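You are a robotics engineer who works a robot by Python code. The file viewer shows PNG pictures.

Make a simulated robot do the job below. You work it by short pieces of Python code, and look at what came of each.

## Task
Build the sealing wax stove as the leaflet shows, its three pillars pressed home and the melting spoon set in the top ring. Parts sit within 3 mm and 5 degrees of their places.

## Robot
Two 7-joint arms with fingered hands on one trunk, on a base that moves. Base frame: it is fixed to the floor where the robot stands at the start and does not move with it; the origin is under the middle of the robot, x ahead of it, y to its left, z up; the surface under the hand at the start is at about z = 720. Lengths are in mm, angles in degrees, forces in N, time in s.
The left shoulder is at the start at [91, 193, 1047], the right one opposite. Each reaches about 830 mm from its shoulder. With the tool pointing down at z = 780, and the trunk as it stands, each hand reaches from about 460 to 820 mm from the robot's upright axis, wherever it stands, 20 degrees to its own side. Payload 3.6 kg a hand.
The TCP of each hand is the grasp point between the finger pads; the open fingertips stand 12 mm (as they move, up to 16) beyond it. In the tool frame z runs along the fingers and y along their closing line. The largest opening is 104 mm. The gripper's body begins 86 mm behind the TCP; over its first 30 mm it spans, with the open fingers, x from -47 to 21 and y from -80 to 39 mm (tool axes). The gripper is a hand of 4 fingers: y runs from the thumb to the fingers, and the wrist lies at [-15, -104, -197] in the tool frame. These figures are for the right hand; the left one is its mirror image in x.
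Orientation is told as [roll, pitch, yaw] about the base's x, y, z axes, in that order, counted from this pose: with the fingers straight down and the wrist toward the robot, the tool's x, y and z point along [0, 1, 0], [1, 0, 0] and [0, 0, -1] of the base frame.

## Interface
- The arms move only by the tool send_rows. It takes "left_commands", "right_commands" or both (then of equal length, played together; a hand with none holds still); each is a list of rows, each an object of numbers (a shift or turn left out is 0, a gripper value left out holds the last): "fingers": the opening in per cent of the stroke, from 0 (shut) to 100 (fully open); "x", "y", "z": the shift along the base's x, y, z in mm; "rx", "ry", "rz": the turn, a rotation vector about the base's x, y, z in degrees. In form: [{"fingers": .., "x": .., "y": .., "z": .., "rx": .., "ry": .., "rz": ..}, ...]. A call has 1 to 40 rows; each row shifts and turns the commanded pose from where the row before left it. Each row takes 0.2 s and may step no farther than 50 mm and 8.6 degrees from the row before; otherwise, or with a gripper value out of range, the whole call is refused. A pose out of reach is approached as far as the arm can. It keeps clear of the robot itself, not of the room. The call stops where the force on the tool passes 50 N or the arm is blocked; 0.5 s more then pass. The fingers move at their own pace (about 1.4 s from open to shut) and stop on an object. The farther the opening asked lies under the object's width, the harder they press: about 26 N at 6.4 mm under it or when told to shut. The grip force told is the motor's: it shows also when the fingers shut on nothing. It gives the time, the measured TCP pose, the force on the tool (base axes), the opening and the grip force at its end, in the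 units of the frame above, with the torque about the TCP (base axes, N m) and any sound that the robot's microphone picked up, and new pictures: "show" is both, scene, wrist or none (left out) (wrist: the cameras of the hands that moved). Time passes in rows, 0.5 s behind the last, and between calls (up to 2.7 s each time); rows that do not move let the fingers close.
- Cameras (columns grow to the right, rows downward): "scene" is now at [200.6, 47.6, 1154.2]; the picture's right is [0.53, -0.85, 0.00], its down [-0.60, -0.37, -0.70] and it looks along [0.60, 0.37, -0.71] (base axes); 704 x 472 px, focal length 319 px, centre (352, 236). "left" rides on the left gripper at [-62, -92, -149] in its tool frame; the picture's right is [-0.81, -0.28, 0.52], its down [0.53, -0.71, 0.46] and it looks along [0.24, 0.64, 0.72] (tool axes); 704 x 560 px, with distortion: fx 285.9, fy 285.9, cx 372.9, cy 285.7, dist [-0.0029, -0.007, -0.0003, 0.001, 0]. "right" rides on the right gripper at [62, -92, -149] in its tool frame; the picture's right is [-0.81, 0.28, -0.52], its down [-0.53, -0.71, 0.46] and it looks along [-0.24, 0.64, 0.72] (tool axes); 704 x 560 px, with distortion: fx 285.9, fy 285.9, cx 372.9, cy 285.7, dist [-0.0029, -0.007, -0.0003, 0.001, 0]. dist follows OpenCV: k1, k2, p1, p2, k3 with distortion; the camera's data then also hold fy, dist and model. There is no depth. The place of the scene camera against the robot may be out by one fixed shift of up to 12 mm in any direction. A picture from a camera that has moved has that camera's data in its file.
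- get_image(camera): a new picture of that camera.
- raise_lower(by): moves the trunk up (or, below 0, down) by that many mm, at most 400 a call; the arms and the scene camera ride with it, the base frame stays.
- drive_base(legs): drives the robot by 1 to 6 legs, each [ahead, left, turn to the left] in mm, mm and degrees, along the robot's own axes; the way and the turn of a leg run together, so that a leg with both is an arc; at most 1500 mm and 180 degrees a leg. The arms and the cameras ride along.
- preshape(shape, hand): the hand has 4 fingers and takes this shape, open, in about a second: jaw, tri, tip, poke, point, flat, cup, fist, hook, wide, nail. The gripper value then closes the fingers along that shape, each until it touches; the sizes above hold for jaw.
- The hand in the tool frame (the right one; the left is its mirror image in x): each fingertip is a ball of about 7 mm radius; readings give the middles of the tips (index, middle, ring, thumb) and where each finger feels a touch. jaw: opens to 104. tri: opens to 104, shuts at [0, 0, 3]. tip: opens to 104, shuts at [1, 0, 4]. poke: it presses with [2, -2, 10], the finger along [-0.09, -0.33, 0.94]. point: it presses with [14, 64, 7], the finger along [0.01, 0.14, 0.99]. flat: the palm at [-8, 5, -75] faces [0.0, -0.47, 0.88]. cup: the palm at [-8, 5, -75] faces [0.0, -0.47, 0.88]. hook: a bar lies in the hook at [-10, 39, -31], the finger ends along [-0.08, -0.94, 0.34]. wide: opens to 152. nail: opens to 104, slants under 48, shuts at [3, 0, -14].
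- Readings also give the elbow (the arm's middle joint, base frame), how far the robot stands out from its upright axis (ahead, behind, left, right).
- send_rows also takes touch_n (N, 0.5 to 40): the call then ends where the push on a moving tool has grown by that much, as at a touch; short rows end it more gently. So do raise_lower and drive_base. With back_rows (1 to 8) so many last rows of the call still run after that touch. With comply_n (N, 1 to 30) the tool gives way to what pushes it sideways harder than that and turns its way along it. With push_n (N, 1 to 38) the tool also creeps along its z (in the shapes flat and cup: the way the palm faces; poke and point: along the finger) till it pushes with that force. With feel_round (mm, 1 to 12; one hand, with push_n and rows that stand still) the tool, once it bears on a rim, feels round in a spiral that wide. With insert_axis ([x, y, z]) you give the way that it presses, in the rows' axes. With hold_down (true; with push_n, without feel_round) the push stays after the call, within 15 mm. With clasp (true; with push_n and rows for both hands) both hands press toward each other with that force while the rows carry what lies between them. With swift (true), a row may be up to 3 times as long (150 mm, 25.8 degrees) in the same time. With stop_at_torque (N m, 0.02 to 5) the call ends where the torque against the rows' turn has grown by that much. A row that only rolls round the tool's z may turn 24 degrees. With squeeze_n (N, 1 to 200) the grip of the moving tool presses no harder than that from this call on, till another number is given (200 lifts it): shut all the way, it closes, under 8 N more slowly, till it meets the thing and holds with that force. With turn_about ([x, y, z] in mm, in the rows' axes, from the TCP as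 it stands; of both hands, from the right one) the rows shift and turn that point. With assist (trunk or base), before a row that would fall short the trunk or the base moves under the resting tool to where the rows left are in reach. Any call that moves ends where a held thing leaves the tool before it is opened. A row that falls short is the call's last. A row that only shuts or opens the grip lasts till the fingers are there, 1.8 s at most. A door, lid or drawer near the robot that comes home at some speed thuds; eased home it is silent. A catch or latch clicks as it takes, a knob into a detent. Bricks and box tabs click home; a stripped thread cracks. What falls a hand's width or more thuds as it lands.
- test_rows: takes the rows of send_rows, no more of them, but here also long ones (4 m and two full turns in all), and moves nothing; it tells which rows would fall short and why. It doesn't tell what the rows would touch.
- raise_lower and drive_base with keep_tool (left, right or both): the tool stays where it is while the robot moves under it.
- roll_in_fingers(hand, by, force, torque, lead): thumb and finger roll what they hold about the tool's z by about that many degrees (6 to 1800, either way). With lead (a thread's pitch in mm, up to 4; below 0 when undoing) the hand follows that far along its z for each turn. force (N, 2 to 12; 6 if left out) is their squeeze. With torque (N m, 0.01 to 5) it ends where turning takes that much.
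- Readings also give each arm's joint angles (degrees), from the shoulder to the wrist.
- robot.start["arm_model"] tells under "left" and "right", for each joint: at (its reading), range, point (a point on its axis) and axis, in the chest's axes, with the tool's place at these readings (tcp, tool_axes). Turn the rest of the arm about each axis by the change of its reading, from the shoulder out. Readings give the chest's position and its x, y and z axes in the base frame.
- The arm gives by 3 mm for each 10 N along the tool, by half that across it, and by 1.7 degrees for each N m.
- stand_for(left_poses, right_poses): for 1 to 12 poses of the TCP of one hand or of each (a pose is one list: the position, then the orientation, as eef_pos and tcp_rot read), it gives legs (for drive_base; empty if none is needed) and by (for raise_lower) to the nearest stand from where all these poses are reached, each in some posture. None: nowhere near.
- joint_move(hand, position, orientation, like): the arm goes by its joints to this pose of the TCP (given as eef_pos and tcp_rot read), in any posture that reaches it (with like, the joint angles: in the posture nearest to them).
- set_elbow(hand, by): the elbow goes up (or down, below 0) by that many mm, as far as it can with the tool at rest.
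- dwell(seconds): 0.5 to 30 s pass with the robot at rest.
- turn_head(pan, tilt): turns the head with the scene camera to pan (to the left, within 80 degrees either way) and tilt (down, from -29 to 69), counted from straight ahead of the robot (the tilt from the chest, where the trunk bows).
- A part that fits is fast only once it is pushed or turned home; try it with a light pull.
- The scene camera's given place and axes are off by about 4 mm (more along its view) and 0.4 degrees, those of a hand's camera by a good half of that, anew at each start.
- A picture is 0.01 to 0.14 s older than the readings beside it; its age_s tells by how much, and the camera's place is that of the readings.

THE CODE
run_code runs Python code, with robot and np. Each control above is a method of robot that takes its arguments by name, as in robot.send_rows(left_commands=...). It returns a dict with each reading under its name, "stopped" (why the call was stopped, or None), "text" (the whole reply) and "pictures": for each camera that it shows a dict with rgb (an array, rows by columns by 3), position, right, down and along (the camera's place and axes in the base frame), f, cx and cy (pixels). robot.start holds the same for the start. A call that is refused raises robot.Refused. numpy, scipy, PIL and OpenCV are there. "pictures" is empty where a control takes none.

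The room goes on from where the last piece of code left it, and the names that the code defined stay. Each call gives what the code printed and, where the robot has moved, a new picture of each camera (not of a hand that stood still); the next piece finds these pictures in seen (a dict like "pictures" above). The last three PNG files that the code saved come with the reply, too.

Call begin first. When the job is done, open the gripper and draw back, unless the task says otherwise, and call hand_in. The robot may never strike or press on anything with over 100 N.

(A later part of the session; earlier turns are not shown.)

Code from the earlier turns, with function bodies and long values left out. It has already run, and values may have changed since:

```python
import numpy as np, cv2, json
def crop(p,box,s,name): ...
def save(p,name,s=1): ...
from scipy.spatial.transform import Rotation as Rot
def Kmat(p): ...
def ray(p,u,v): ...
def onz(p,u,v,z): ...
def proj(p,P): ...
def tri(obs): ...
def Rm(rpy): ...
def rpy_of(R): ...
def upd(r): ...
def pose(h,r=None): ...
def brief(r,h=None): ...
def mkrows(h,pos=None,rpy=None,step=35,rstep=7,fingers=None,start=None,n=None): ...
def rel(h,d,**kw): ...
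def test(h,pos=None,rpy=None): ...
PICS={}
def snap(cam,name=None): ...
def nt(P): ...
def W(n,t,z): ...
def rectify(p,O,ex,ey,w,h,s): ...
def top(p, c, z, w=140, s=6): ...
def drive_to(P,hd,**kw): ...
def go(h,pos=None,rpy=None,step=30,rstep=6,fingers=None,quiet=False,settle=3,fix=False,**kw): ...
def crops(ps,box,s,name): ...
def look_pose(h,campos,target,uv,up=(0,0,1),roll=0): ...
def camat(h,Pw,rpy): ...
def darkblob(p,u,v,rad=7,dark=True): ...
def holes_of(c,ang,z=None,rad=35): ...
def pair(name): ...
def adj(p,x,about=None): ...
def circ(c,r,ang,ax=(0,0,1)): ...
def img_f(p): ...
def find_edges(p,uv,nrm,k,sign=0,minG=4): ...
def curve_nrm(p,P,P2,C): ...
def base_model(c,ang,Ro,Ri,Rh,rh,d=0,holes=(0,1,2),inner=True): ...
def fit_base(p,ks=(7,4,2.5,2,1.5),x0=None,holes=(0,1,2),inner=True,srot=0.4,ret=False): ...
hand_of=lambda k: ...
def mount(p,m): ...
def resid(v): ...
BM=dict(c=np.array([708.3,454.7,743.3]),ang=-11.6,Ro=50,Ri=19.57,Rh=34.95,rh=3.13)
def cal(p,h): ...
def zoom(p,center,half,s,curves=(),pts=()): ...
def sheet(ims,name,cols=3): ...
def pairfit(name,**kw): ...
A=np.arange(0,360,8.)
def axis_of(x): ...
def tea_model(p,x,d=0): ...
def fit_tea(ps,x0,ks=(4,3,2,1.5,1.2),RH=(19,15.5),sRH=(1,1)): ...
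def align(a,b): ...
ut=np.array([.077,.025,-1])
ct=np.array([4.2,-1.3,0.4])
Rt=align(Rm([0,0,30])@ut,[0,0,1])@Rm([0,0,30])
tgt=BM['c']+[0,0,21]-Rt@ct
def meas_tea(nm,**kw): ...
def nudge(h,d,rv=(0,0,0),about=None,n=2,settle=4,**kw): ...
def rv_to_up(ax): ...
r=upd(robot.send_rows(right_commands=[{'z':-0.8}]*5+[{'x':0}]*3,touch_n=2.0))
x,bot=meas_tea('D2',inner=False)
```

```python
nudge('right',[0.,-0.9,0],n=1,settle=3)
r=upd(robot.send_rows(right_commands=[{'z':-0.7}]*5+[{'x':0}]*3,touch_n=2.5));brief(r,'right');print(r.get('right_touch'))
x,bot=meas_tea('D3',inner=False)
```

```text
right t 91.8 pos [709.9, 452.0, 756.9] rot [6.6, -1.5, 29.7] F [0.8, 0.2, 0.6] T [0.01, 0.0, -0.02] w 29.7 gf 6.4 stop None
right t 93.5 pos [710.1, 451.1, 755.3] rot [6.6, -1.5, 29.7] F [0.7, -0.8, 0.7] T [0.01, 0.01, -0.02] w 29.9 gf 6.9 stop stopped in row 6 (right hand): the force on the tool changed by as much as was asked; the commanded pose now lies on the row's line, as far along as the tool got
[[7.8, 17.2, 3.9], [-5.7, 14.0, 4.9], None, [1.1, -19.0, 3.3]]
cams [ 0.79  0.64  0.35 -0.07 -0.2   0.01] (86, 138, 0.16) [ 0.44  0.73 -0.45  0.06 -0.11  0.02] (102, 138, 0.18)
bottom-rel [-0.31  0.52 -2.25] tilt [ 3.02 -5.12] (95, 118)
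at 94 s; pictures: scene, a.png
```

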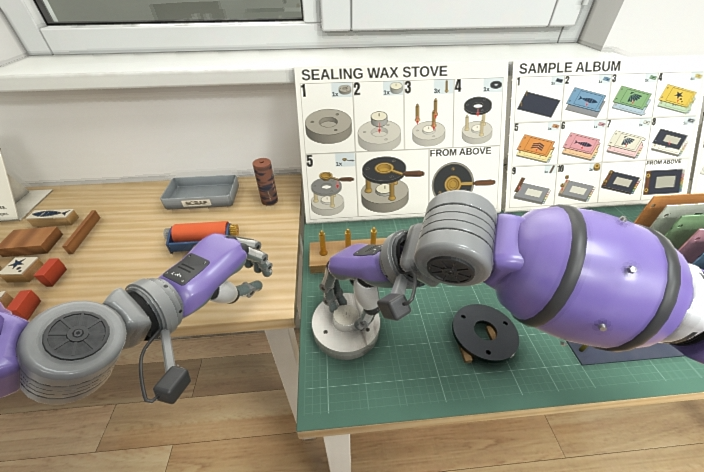

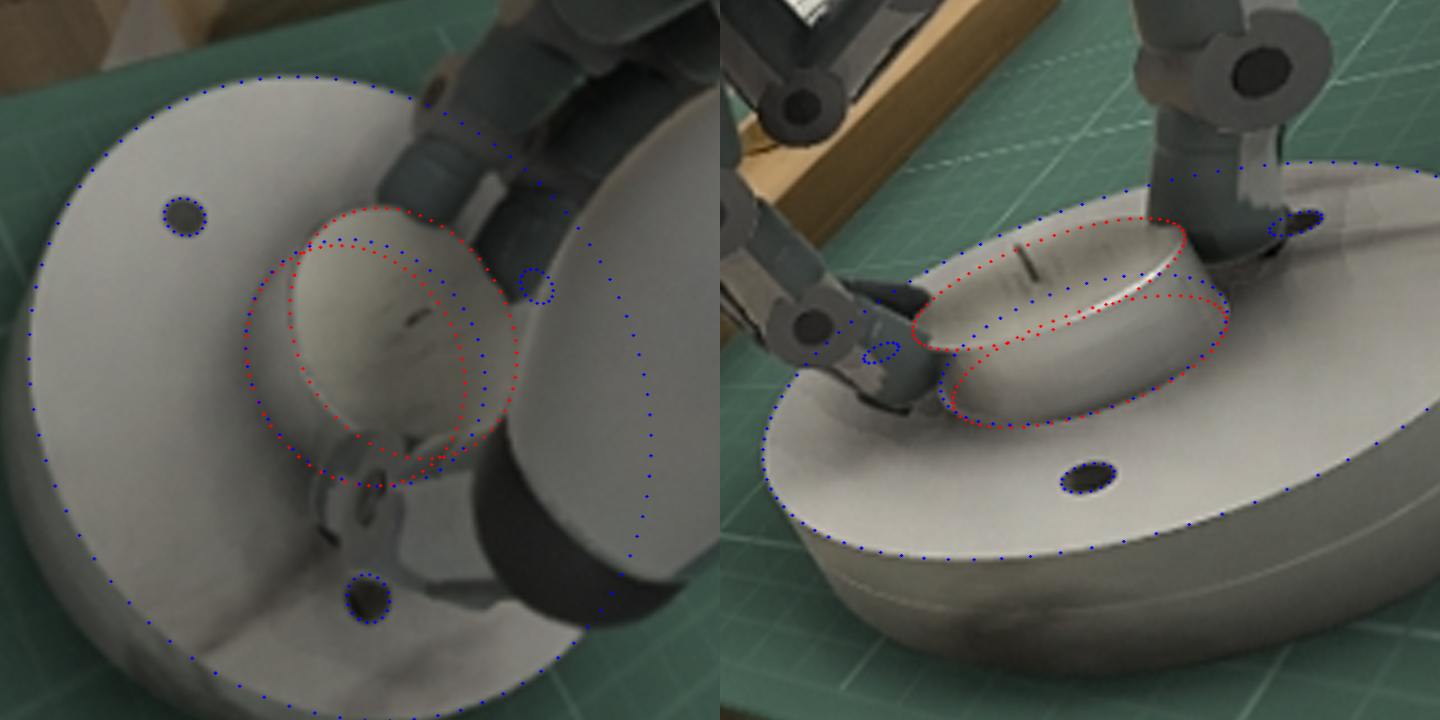

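```python
nudge('right',[0,0,4.5],n=3)
x,bot=meas_tea('D4',inner=False)
nudge('right',BM['c']+[0.3,-0.5,2.0]-bot,rv_to_up(axis_of(x[3:5])),about=bot,n=3)
x,bot=meas_tea('D5',inner=False)
```

```text
right t 95.5 pos [710.4, 451.4, 760.2] rot [6.6, -1.5, 29.7] F [0.2, -0.6, -0.4] T [0.03, 0.01, 0.0] w 29.9 gf 7.6 stop None
cams [-0.46  0.21 -1.45 -0.08 -0.07  0.01] (91, 138, 0.13) [ 0.43  0.78 -0.45  0.13 -0.09  0.01] (97, 138, 0.2)
bottom-rel [-0.62  0.35  1.42] tilt [ 1.09 -1.56] (113, 138)
right t 97.5 pos [710.9, 451.3, 760.5] rot [4.9, -1.6, 29.8] F [0.2, -1.3, -0.8] T [0.02, 0.0, -0.01] w 29.8 gf 7.4 stop None
cams [-0.47  1.01 -0.31  0.02 -0.07 -0.07] (98, 138, 0.18) [ 0.46  0.73 -0.44  0.07 -0.13  0.02] (97, 138, 0.17)
bottom-rel [ 0.15 -0.37  1.74] tilt [ 0.4  -0.26] (114, 137)
at 98 s; pictures: scene, right, a.png
```

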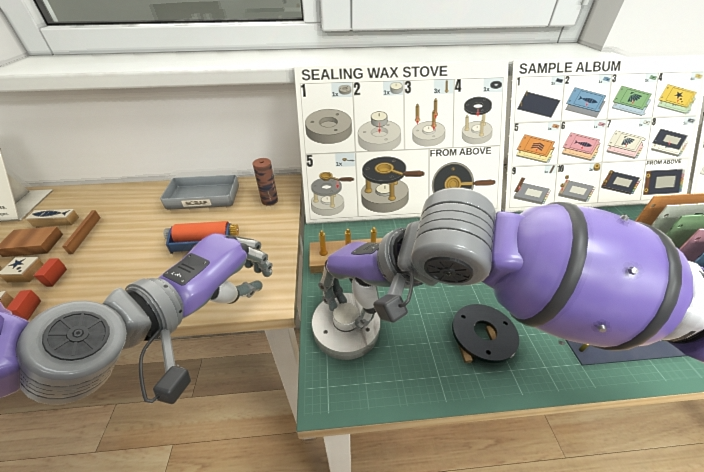

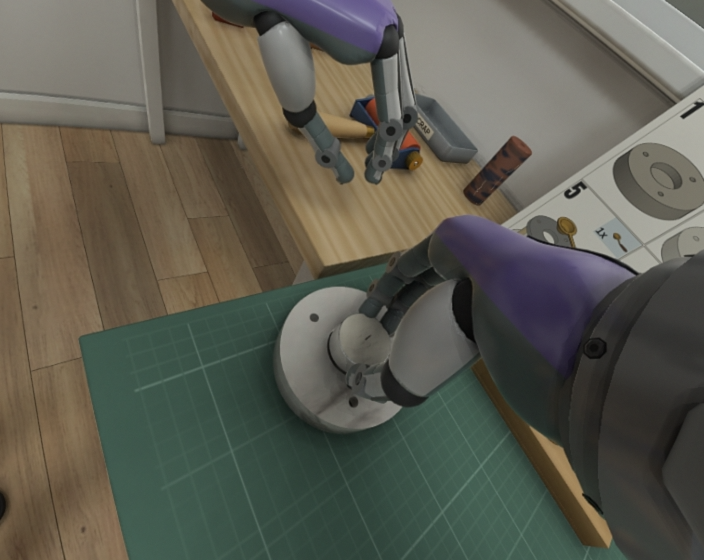

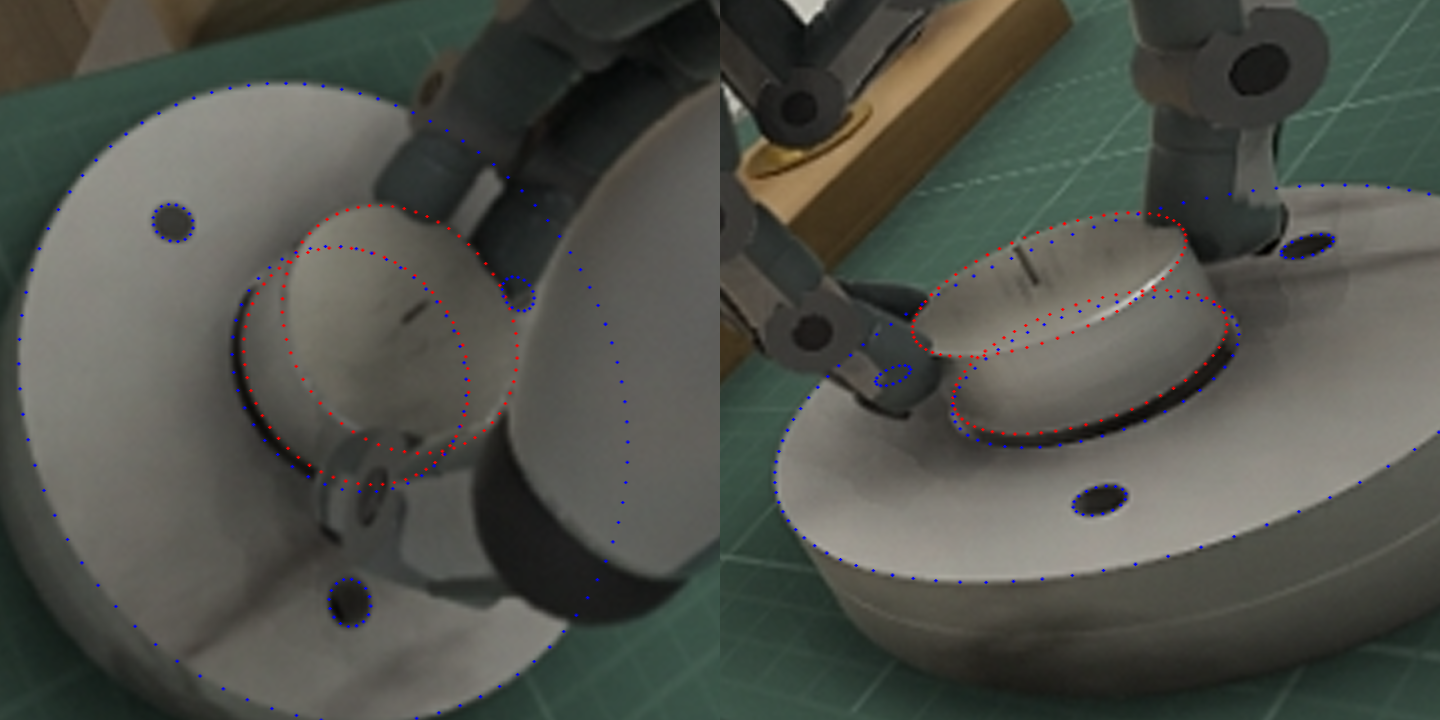

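```python
r=upd(robot.send_rows(right_commands=[{'z':-0.8}]*8+[{'x':0}]*3,touch_n=2.5));brief(r,'right');print(r.get('right_touch'))
x,bot=meas_tea('D6',inner=False)
```

```text
right t 100.8 pos [710.4, 450.3, 754.6] rot [4.9, -1.4, 29.9] F [0.5, -0.6, -0.5] T [-0.01, 0.0, 0.03] w 27.8 gf 7.1 stop stopped in row 11 (right hand): the force on the tool changed by as much as was asked; the commanded pose now lies on the row's line, as far along as the tool got
[[7.7, 17.1, 3.8], [-5.9, 14.0, 4.2], None, [1.1, -19.8, 3.8]]
cams [-0.68 -0.66 -0.17 -0.18 -0.14  0.14] (89, 138, 0.17) [ 0.46  0.71 -0.47  0.06 -0.1  -0.  ] (102, 138, 0.16)
bottom-rel [ 0.39 -0.49 -1.42] tilt [-0.71 -1.82] (105, 126)
at 101 s; pictures: scene, right, a.png
```

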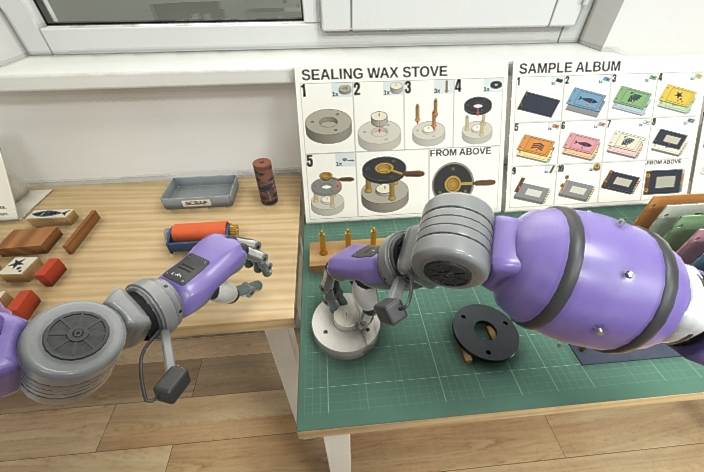

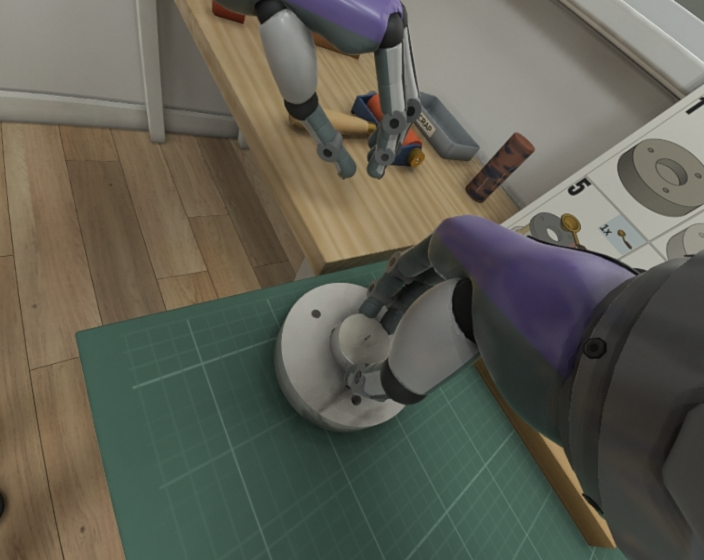

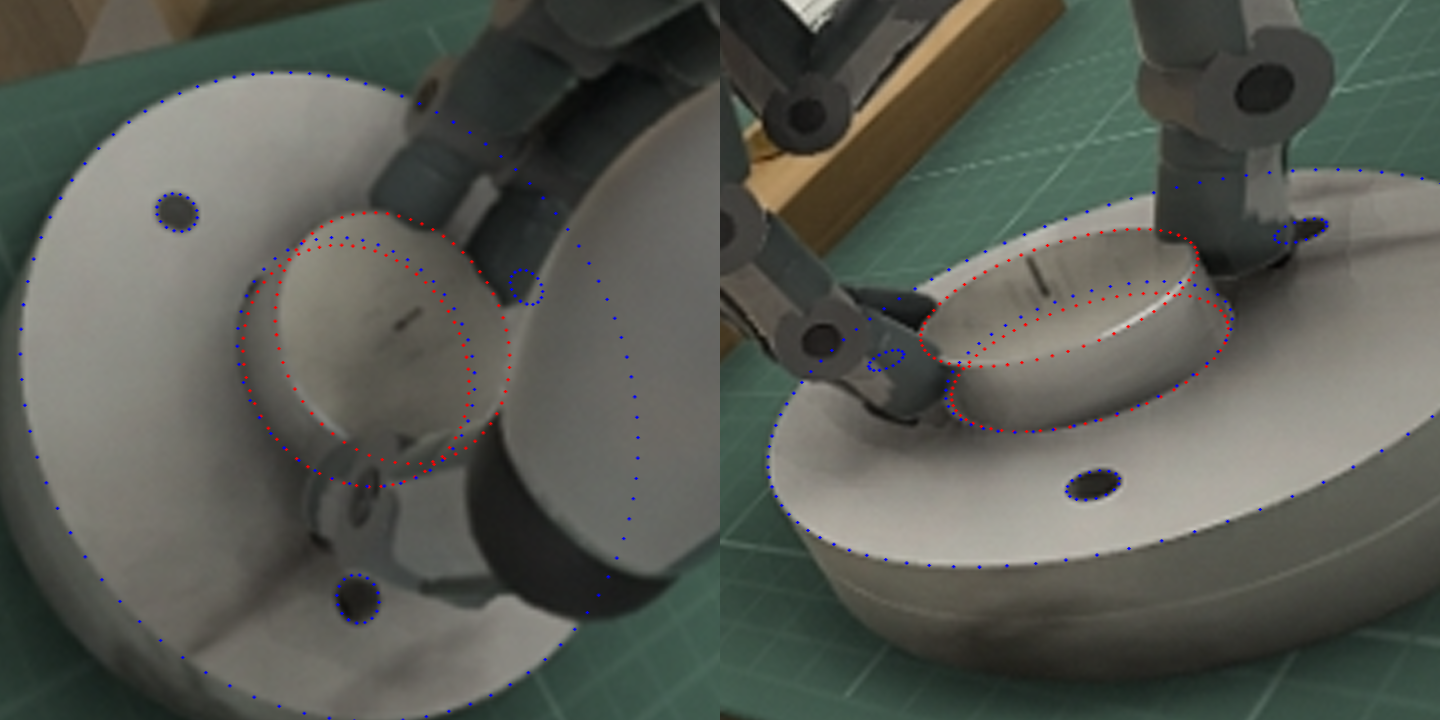

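```python
print(x[:3]-BM['c'],x[3:])
if x[2]-BM['c'][2]<12.5:
    r=upd(robot.send_rows(right_commands=[{'fingers':48},{'x':0},{'x':0}]));brief(r,'right')
    nudge('right',[0,0,40],n=5)
    pair('D7');a,b=pairfit('D7',inner=False)
    x,q=fit_tea([a,b],np.r_[BM['c']+[0,0,5],0,0,18.7,5],RH=(18.7,5),sRH=(.1,3));print(x[:3]-BM['c'],x[3:],q)
    cv_=[tea_model(a,x)[0]]
    sheet([zoom(a,BM['c'],80,4.5,cv_),zoom(b,BM['c'],90,4,cv_)],'a.png',2)
```

```text
[ 0.23 -0.89 11.03] [-0.71 -1.82 18.85 12.46]
right t 102.9 pos [710.4, 450.3, 754.5] rot [5.0, -1.5, 29.9] F [-0.1, -0.5, -0.7] T [-0.01, 0.04, 0.02] w 50.1 gf 0.0 stop None
right t 104.8 pos [710.5, 451.2, 793.8] rot [5.0, -1.5, 29.9] F [-0.4, 0.4, 0.4] T [0.0, -0.01, 0.02] w 50.1 gf 0.0 stop None
[ 0.73 -0.76  5.51] [-0.01  0.35 18.8   6.78] (109, 121)
at 105 s; pictures: scene, right, a.png
```

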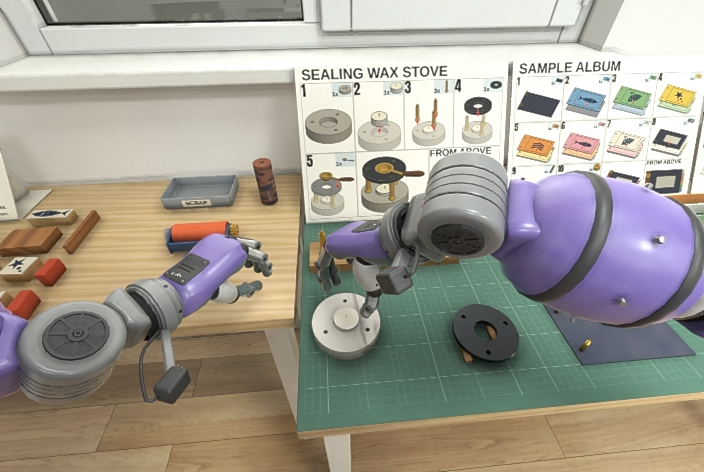

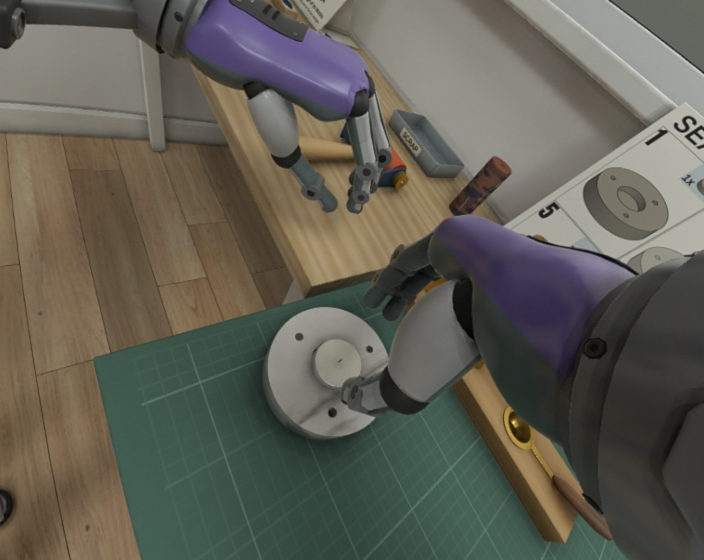

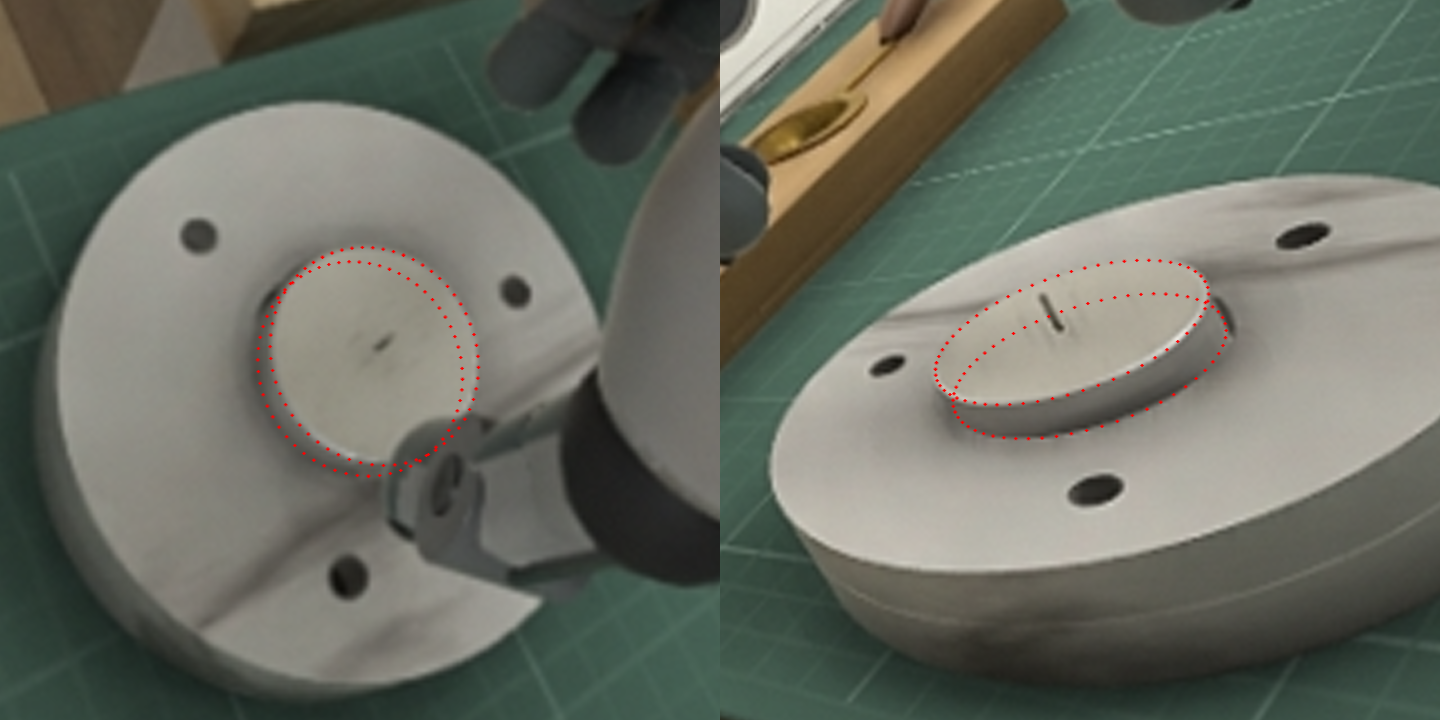

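```python
go('right',W(640,540,850),[0,0,20],step=20,quiet=True)
for i,(P,rpy) in enumerate([((750,490,850),(0,0,10)),((765,470,835),(0,-15,45)),((770,500,840),(0,15,0))]):
    go('right',W(*P),rpy,step=20); pair('P%d'%i)
ims=[]
for k in ['P0r','P1r','P2r']:
    ims.append(zoom(cal(PICS[k],'right'),W(755,545,765),80,3.5))
ims.append(zoom(cal(PICS['P0l'],'left'),W(755,545,765),70,4))
sheet(ims,'a.png',2)
```

```text
right t 108.7 pos [824.0, 352.4, 852.9] rot [0.0, -0.1, 10.1] F [-0.2, -0.6, -0.5] T [0.0, 0.01, 0.02] w 50.1 gf 0.1 stop None
right t 111.3 pos [835.1, 330.0, 833.7] rot [0.3, -15.0, 44.7] F [-0.5, -0.2, -1.4] T [0.04, 0.0, -0.01] w 50.1 gf 0.1 stop None
right t 114.3 pos [844.5, 359.2, 839.9] rot [0.0, 14.8, 0.2] F [0.1, -0.2, 0.0] T [0.01, 0.0, 0.01] w 50.1 gf 0.0 stop None
at 115 s; pictures: scene, right, a.png
```

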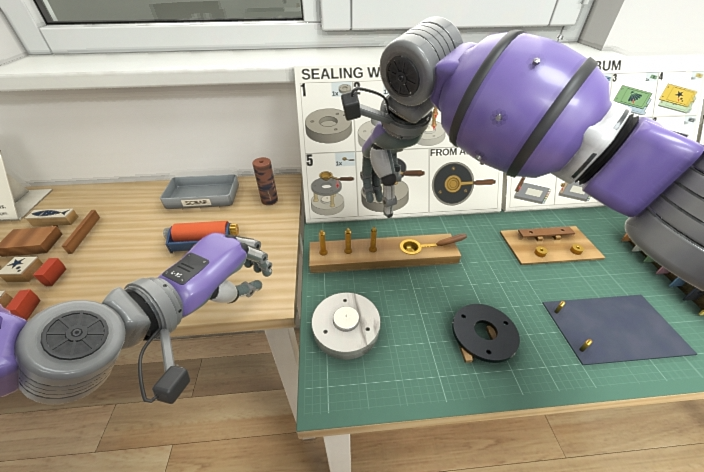

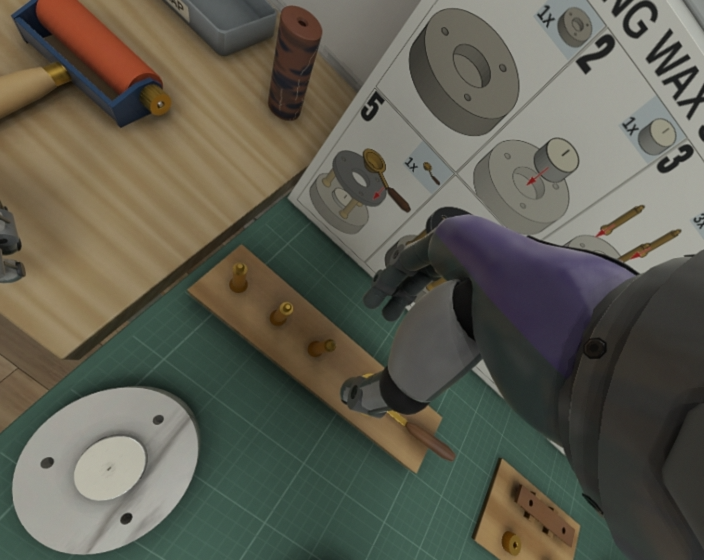

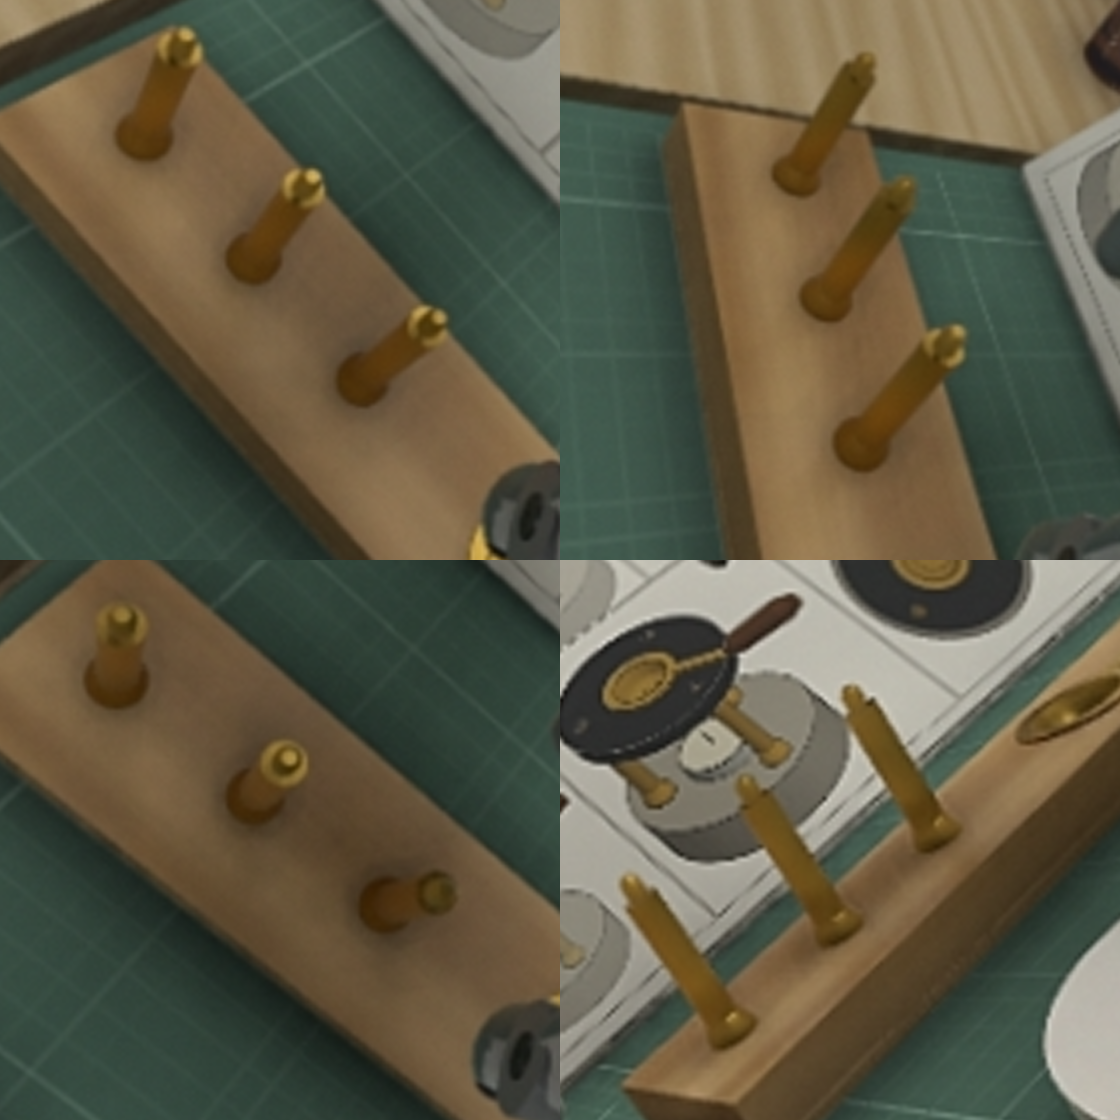

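```python
def fb(k,h,**kw): return fit_base(cal(PICS[k],h),ks=(4,2.5,1.5),srot=0.15,inner=False,**kw)
PP=[cal(PICS['P0r'],'right'),cal(PICS['P1r'],'right'),cal(PICS['P2r'],'right'),cal(PICS['P0l'],'left')]
def unz(p,center,half,s,X,Y):
    c=proj(p,center)[0]; return c[0]-half+X/s,c[1]-half+Y/s
cz=W(755,545,765);hs=[(80,3.5)]*3+[(70,4)]
tips=[[(184,37),(309,177),(436,316)],[(869-560,57),(906-560,181),(960-560,330)],[(122,611-560),(290,759-560),(443,890-560)],[(628-560,876-560),(744-560,777-560),(849-560,687-560)]]
feet=[[(145,134),(253,257),(363,380)],[(796-560,173),(826-560,297),(861-560,445)],[(117,679-560),(255,797-560),(387,903-560)],[(732-560,1031-560),(839-560,928-560),(938-560,834-560)]]
PIL=[]
for j in range(3):
    T_,e=tri([(PP[i],*unz(PP[i],cz,*hs[i],*tips[i][j])) for i in range(4)])
    F_,e2=tri([(PP[i],*unz(PP[i],cz,*hs[i],*feet[i][j])) for i in range(4)])
    print(T_,e,F_,e2,nt(F_)); PIL.append((T_,F_))
def sil(p,foot,ax,prof,n=6):
    """silhouette points of a body of revolution; prof: list of (h0,h1,r)"""
    out=[]
    for h0,h1,r_ in prof:
        for h in np.linspace(h0,h1,max(2,int(abs(h1-h0)/2))):
            c=foot+ax*h; v=p['position']-c; v-=ax*(v@ax); dist=np.linalg.norm(v); v/=dist; s=np.cross(ax,v)
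            sn=min(r_/dist,1);cs=np.sqrt(1-sn*sn)
            out+=[c+r_*(s*cs+v*sn),c+r_*(-s*cs+v*sn)]
    return np.array(out)
Z=np.array([0,0,1.])
p=PP[3];ims=[]
for j in range(3):
    F_=np.r_[(PIL[j][0][:2]+PIL[j][1][:2])/2,739.5]
    ims.append(zoom(p,F_+[0,0,28],35,8,[sil(p,F_,Z,[(0,4,6.5),(6,48,4.5),(48,54,2.5)]),circ(F_,6.5,A*2),circ(F_+48*Z,4.5,A*3)]))
sheet(ims,'a.png')
```

```text
[856.56 459.05 794.05] [0.8, 0.8, 1.4, 1.5] [856.6  459.29 742.91] [1.1, 0.6, 0.4, 1.1] [763.83 601.06 742.91]
[847.97 414.93 794.18] [1.4, 0.9, 0.8, 1.3] [848.29 414.95 743.08] [1.1, 0.6, 0.3, 0.9] [763.34 555.95 743.08]
[840.57 371.05 794.26] [1.2, 0.7, 0.8, 1.5] [840.69 370.49 742.6 ] [0.8, 1.0, 1.1, 1.2] [763.58 510.85 742.6 ]
at 115 s; pictures: a.png
```

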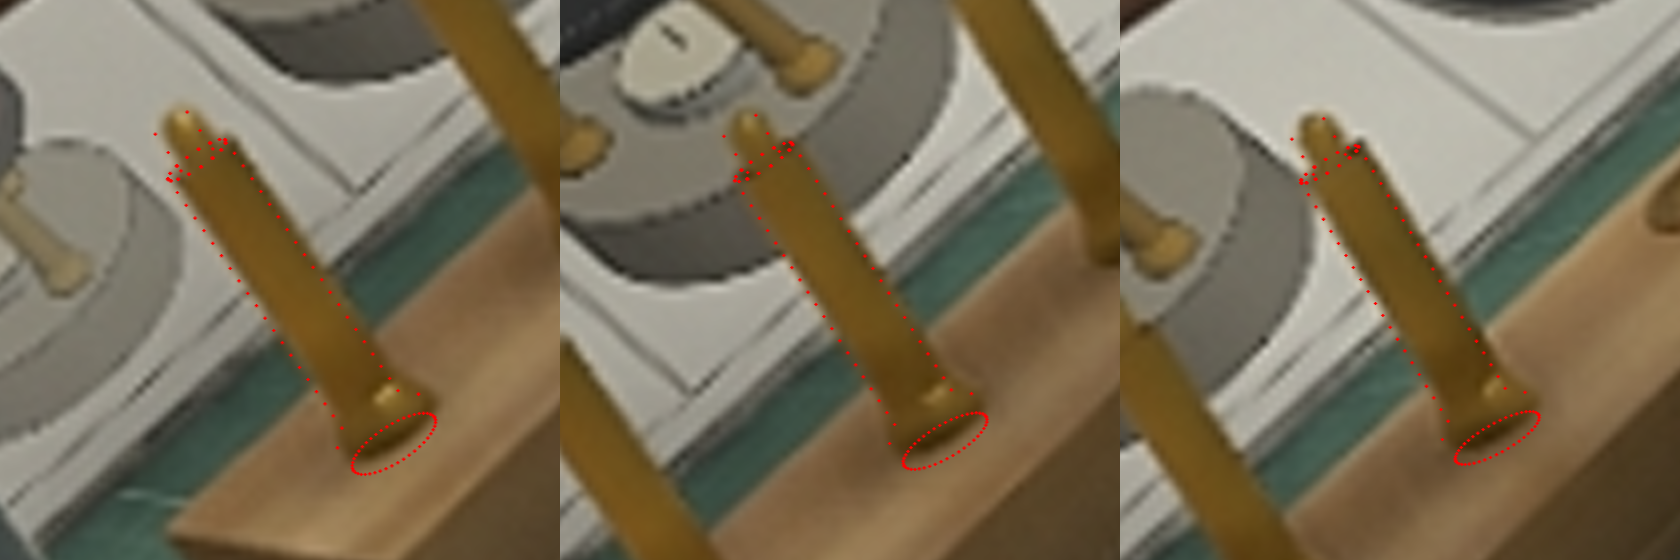

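```python
PXY=[np.array([856.6,459.2]),np.array([848.2,414.9]),np.array([840.6,370.7])]
go('right',np.r_[PXY[2],825],[0,0,20],step=10,fingers=30,fix=True)
r=go('right',np.r_[PXY[2],776],[0,0,20],step=6);print(r['right_fingertips'],r.get('right_touch'))
def look_pair(nm,c,hr=60,hl=60,curves=()):
    pair(nm);a=cal(PICS[nm+'r'],'right');b=cal(PICS[nm+'l'],'left')
    sheet([zoom(a,c,hr,360/hr,curves),zoom(b,c,hl,360/hl,curves)],'a.png',2);return a,b
a,b=look_pair('G0',np.r_[PXY[2],770])
```

```text
right t 117.4 pos [840.0, 370.1, 827.4] rot [0.1, 0.2, 20.0] F [0.2, 0.3, 0.4] T [0.04, 0.03, 0.01] w 31.4 gf 0.2 stop None
right t 119.9 pos [840.9, 370.1, 774.2] rot [0.0, 0.1, 20.0] F [-0.2, -0.9, 0.8] T [-0.03, 0.01, -0.01] w 31.4 gf 0.1 stop None
[[8.4, 22.8, 4.1], [-8.2, 23.2, 3.9], [-25.1, -6.7, -54.5], [-0.3, -23.6, 3.3]] None
at 120 s; pictures: scene, right, a.png
```

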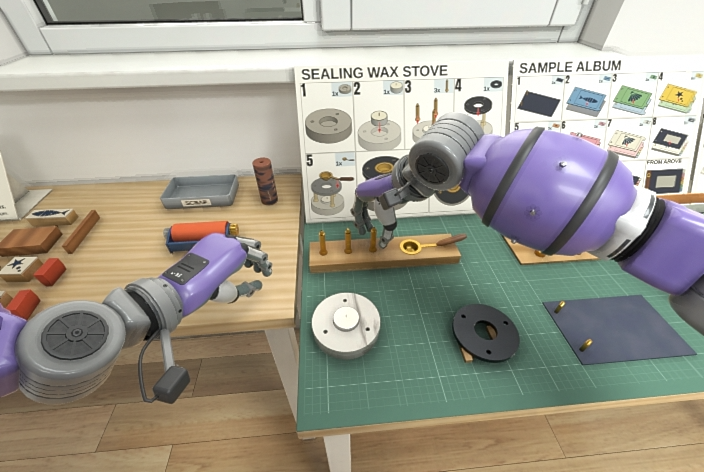

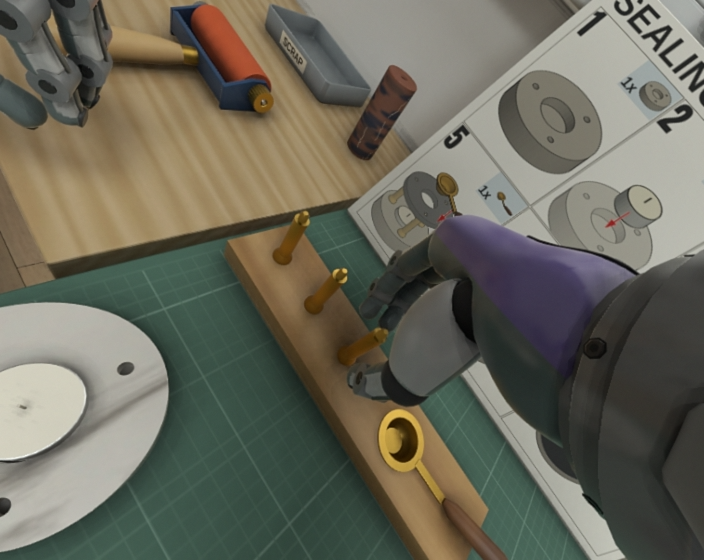

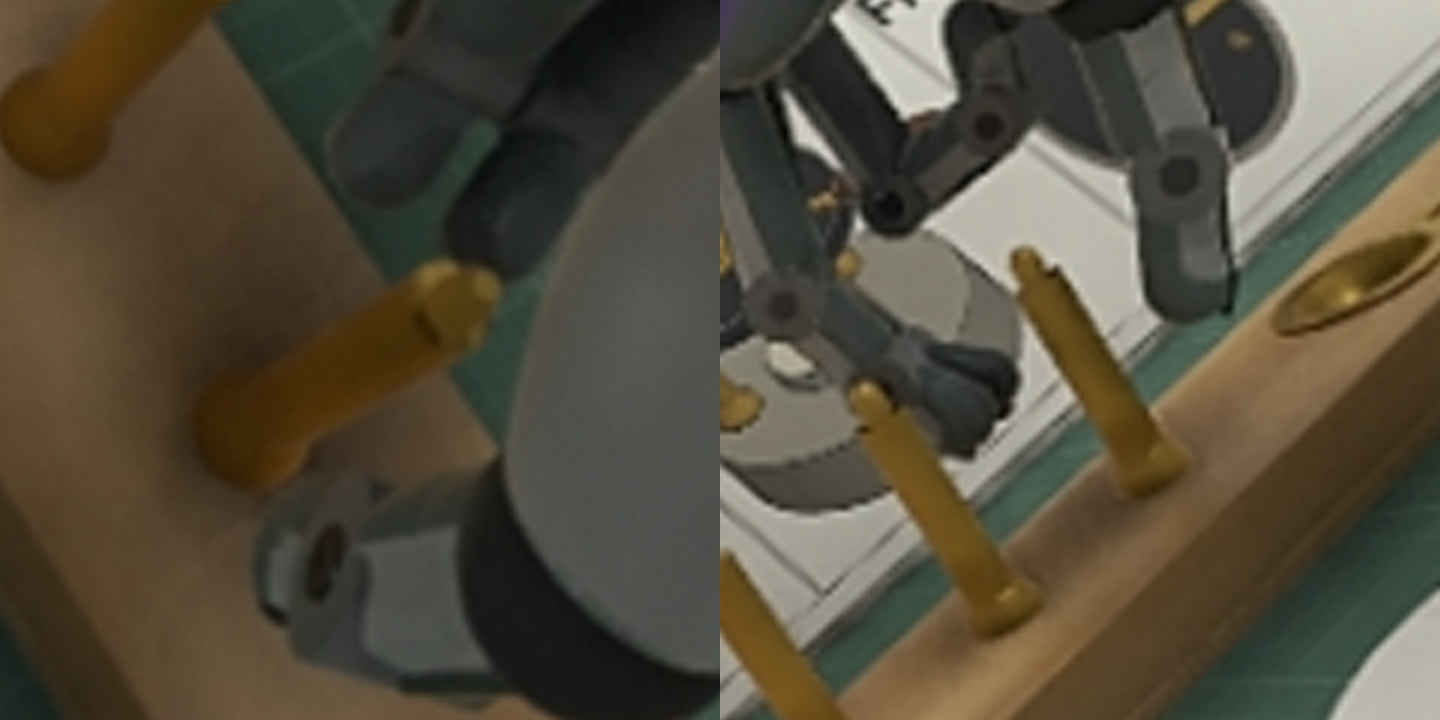

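```python
t,R=pose('right');cc=np.r_[PXY[2],770]
S_=onz(a,*unz(a,cc,60,6,452,310),788);F_=onz(a,*unz(a,cc,60,6,250,428),743)
print(S_,F_,R.T@(S_-t),R.T@(F_-t))
off=R.T@((S_+F_)/2-t)
nudge('right',R@np.array([off[0],off[1]-1.5,0]))
r=upd(robot.send_rows(right_commands=[{'fingers':0},{'x':0},{'x':0},{'x':0}],squeeze_n=7))
brief(r,'right');print(r['right_fingertips'],r.get('right_touch'),r.get('right_mean force'))
a,b=look_pair('G1',cc)
```

```text
[840.85 370.1  788.  ] [840.48 370.6  743.  ] [  0.12  -0.06 -13.6 ] [ 0.71 -0.08 31.4 ]
right t 121.7 pos [838.1, 369.9, 772.8] rot [0.0, 0.2, 20.0] F [0.1, -0.2, 0.3] T [-0.02, -0.02, 0.01] w 31.4 gf 0.1 stop None
right t 123.9 pos [838.2, 370.0, 773.0] rot [0.0, 0.2, 20.0] F [-0.2, -0.9, 0.7] T [0.03, 0.03, -0.01] w 0.6 gf 4.5 stop None
[[9.8, 5.8, 4.1], [-9.6, 2.1, 3.2], [-25.7, -7.1, -63.7], [-0.1, -11.4, 2.9]] [[5.9, 3.4, 3.6], [-2.6, 1.2, 3.2], None, [1.4, -5.0, 3.1]] [0.22, 0.07, 0.09]
at 124 s; pictures: scene, right, a.png
```

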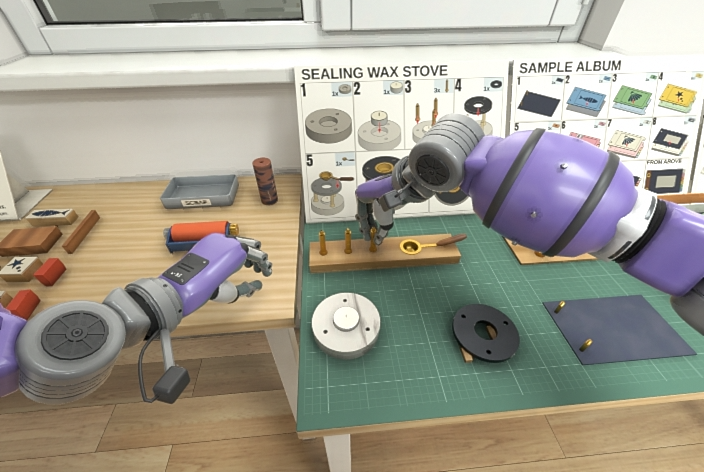

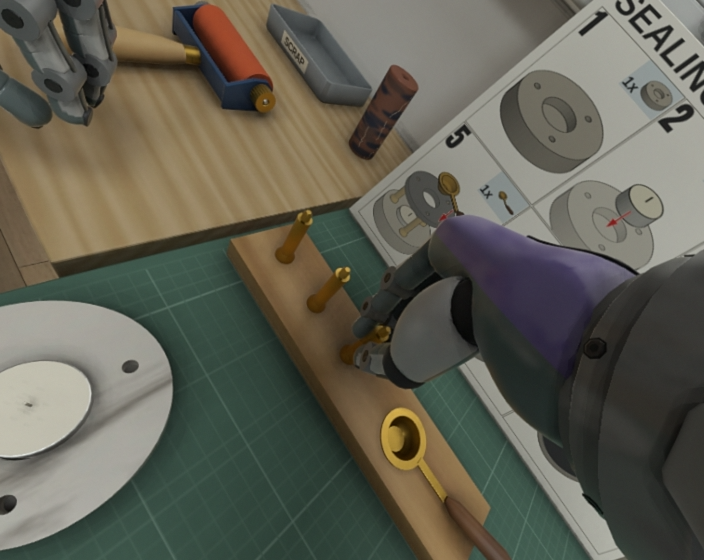

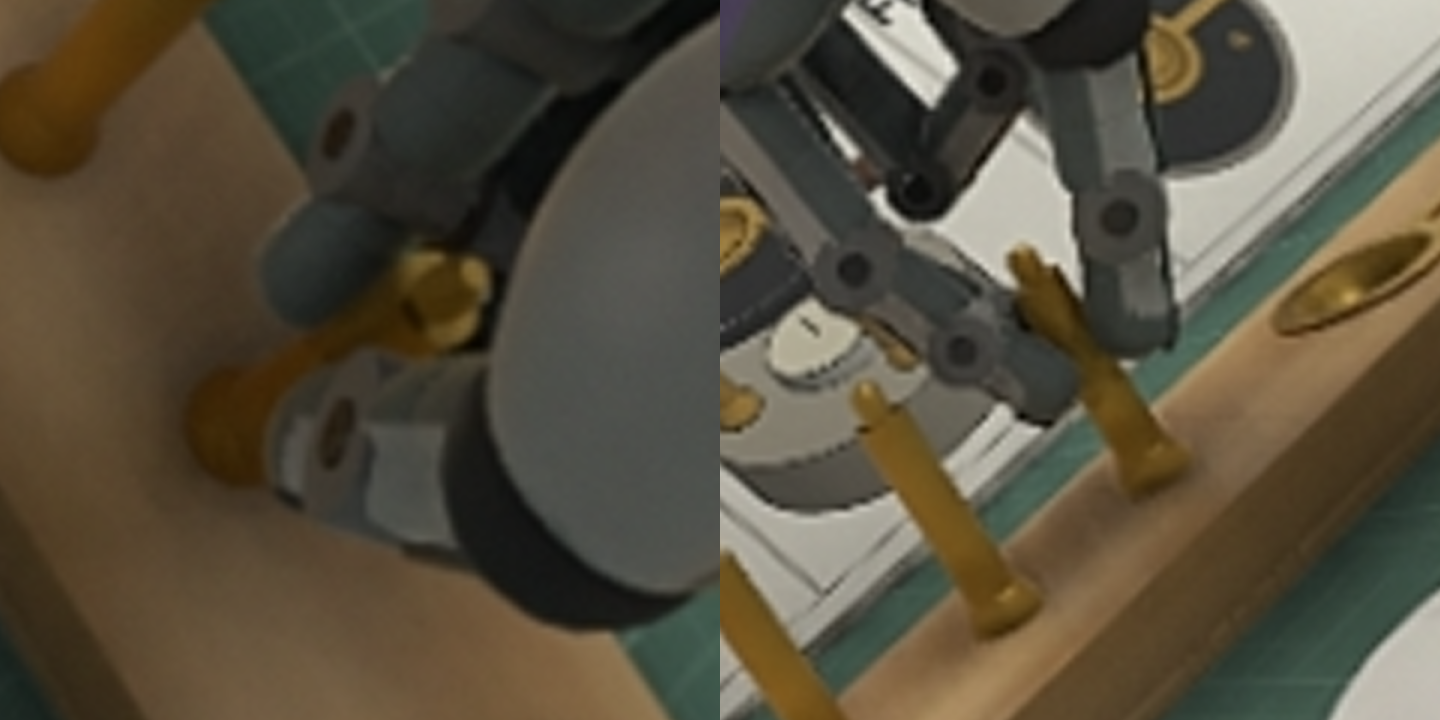

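```python
r=upd(robot.send_rows(right_commands=[{'fingers':28},{'x':0}]));brief(r,'right')
nudge('right',[0,0,55],n=5)
r=upd(robot.preshape(shape='tip',hand='right'));brief(r,'right');print(r['right_fingertips'])
r=upd(robot.send_rows(right_commands=[{'fingers':9},{'x':0},{'x':0}]));brief(r,'right');print(r['right_fingertips'])
a,b=look_pair('G2',pose('right')[0]+[0,0,10],70,70)
r=upd(robot.send_rows(right_commands=[{'fingers':25},{'x':0},{'x':0}]));brief(r,'right');print(r['right_fingertips'])
```

```text
right t 126.0 pos [838.2, 370.0, 773.2] rot [0.0, 0.2, 20.0] F [0.5, -0.6, 0.6] T [0.03, -0.02, -0.03] w 29.6 gf 0.1 stop None
right t 127.9 pos [838.4, 369.1, 829.0] rot [0.0, 0.2, 20.0] F [-0.1, 0.8, 0.6] T [-0.02, -0.01, 0.02] w 29.6 gf 0.0 stop None
right t 128.8 pos [838.3, 369.3, 828.9] rot [0.0, 0.2, 20.0] F [-0.1, 0.4, 1.1] T [-0.01, -0.03, -0.03] w 99.0 gf 0.0 stop None
[[0.6, 57.8, 2.1], [-8.4, -3.0, -44.0], [-25.1, -7.2, -54.6], [-0.2, -58.1, 2.4]]
right t 131.3 pos [838.4, 369.2, 828.9] rot [0.0, 0.2, 20.0] F [0.3, 0.4, -0.3] T [0.04, 0.01, -0.03] w 7.5 gf 0.0 stop None
[[1.0, 10.9, 5.5], [-8.8, -4.1, -46.6], [-25.1, -7.2, -54.6], [0.0, -13.3, 3.3]]
right t 133.0 pos [838.4, 369.2, 828.9] rot [0.0, 0.2, 20.0] F [-0.7, 0.9, -0.1] T [0.03, 0.0, 0.01] w 25.2 gf 0.1 stop None
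[[0.4, 20.4, 4.3], [-8.9, -3.1, -47.0], [-25.1, -7.2, -54.6], [0.0, -21.3, 3.6]]
at 133 s; pictures: scene, right, a.png
```

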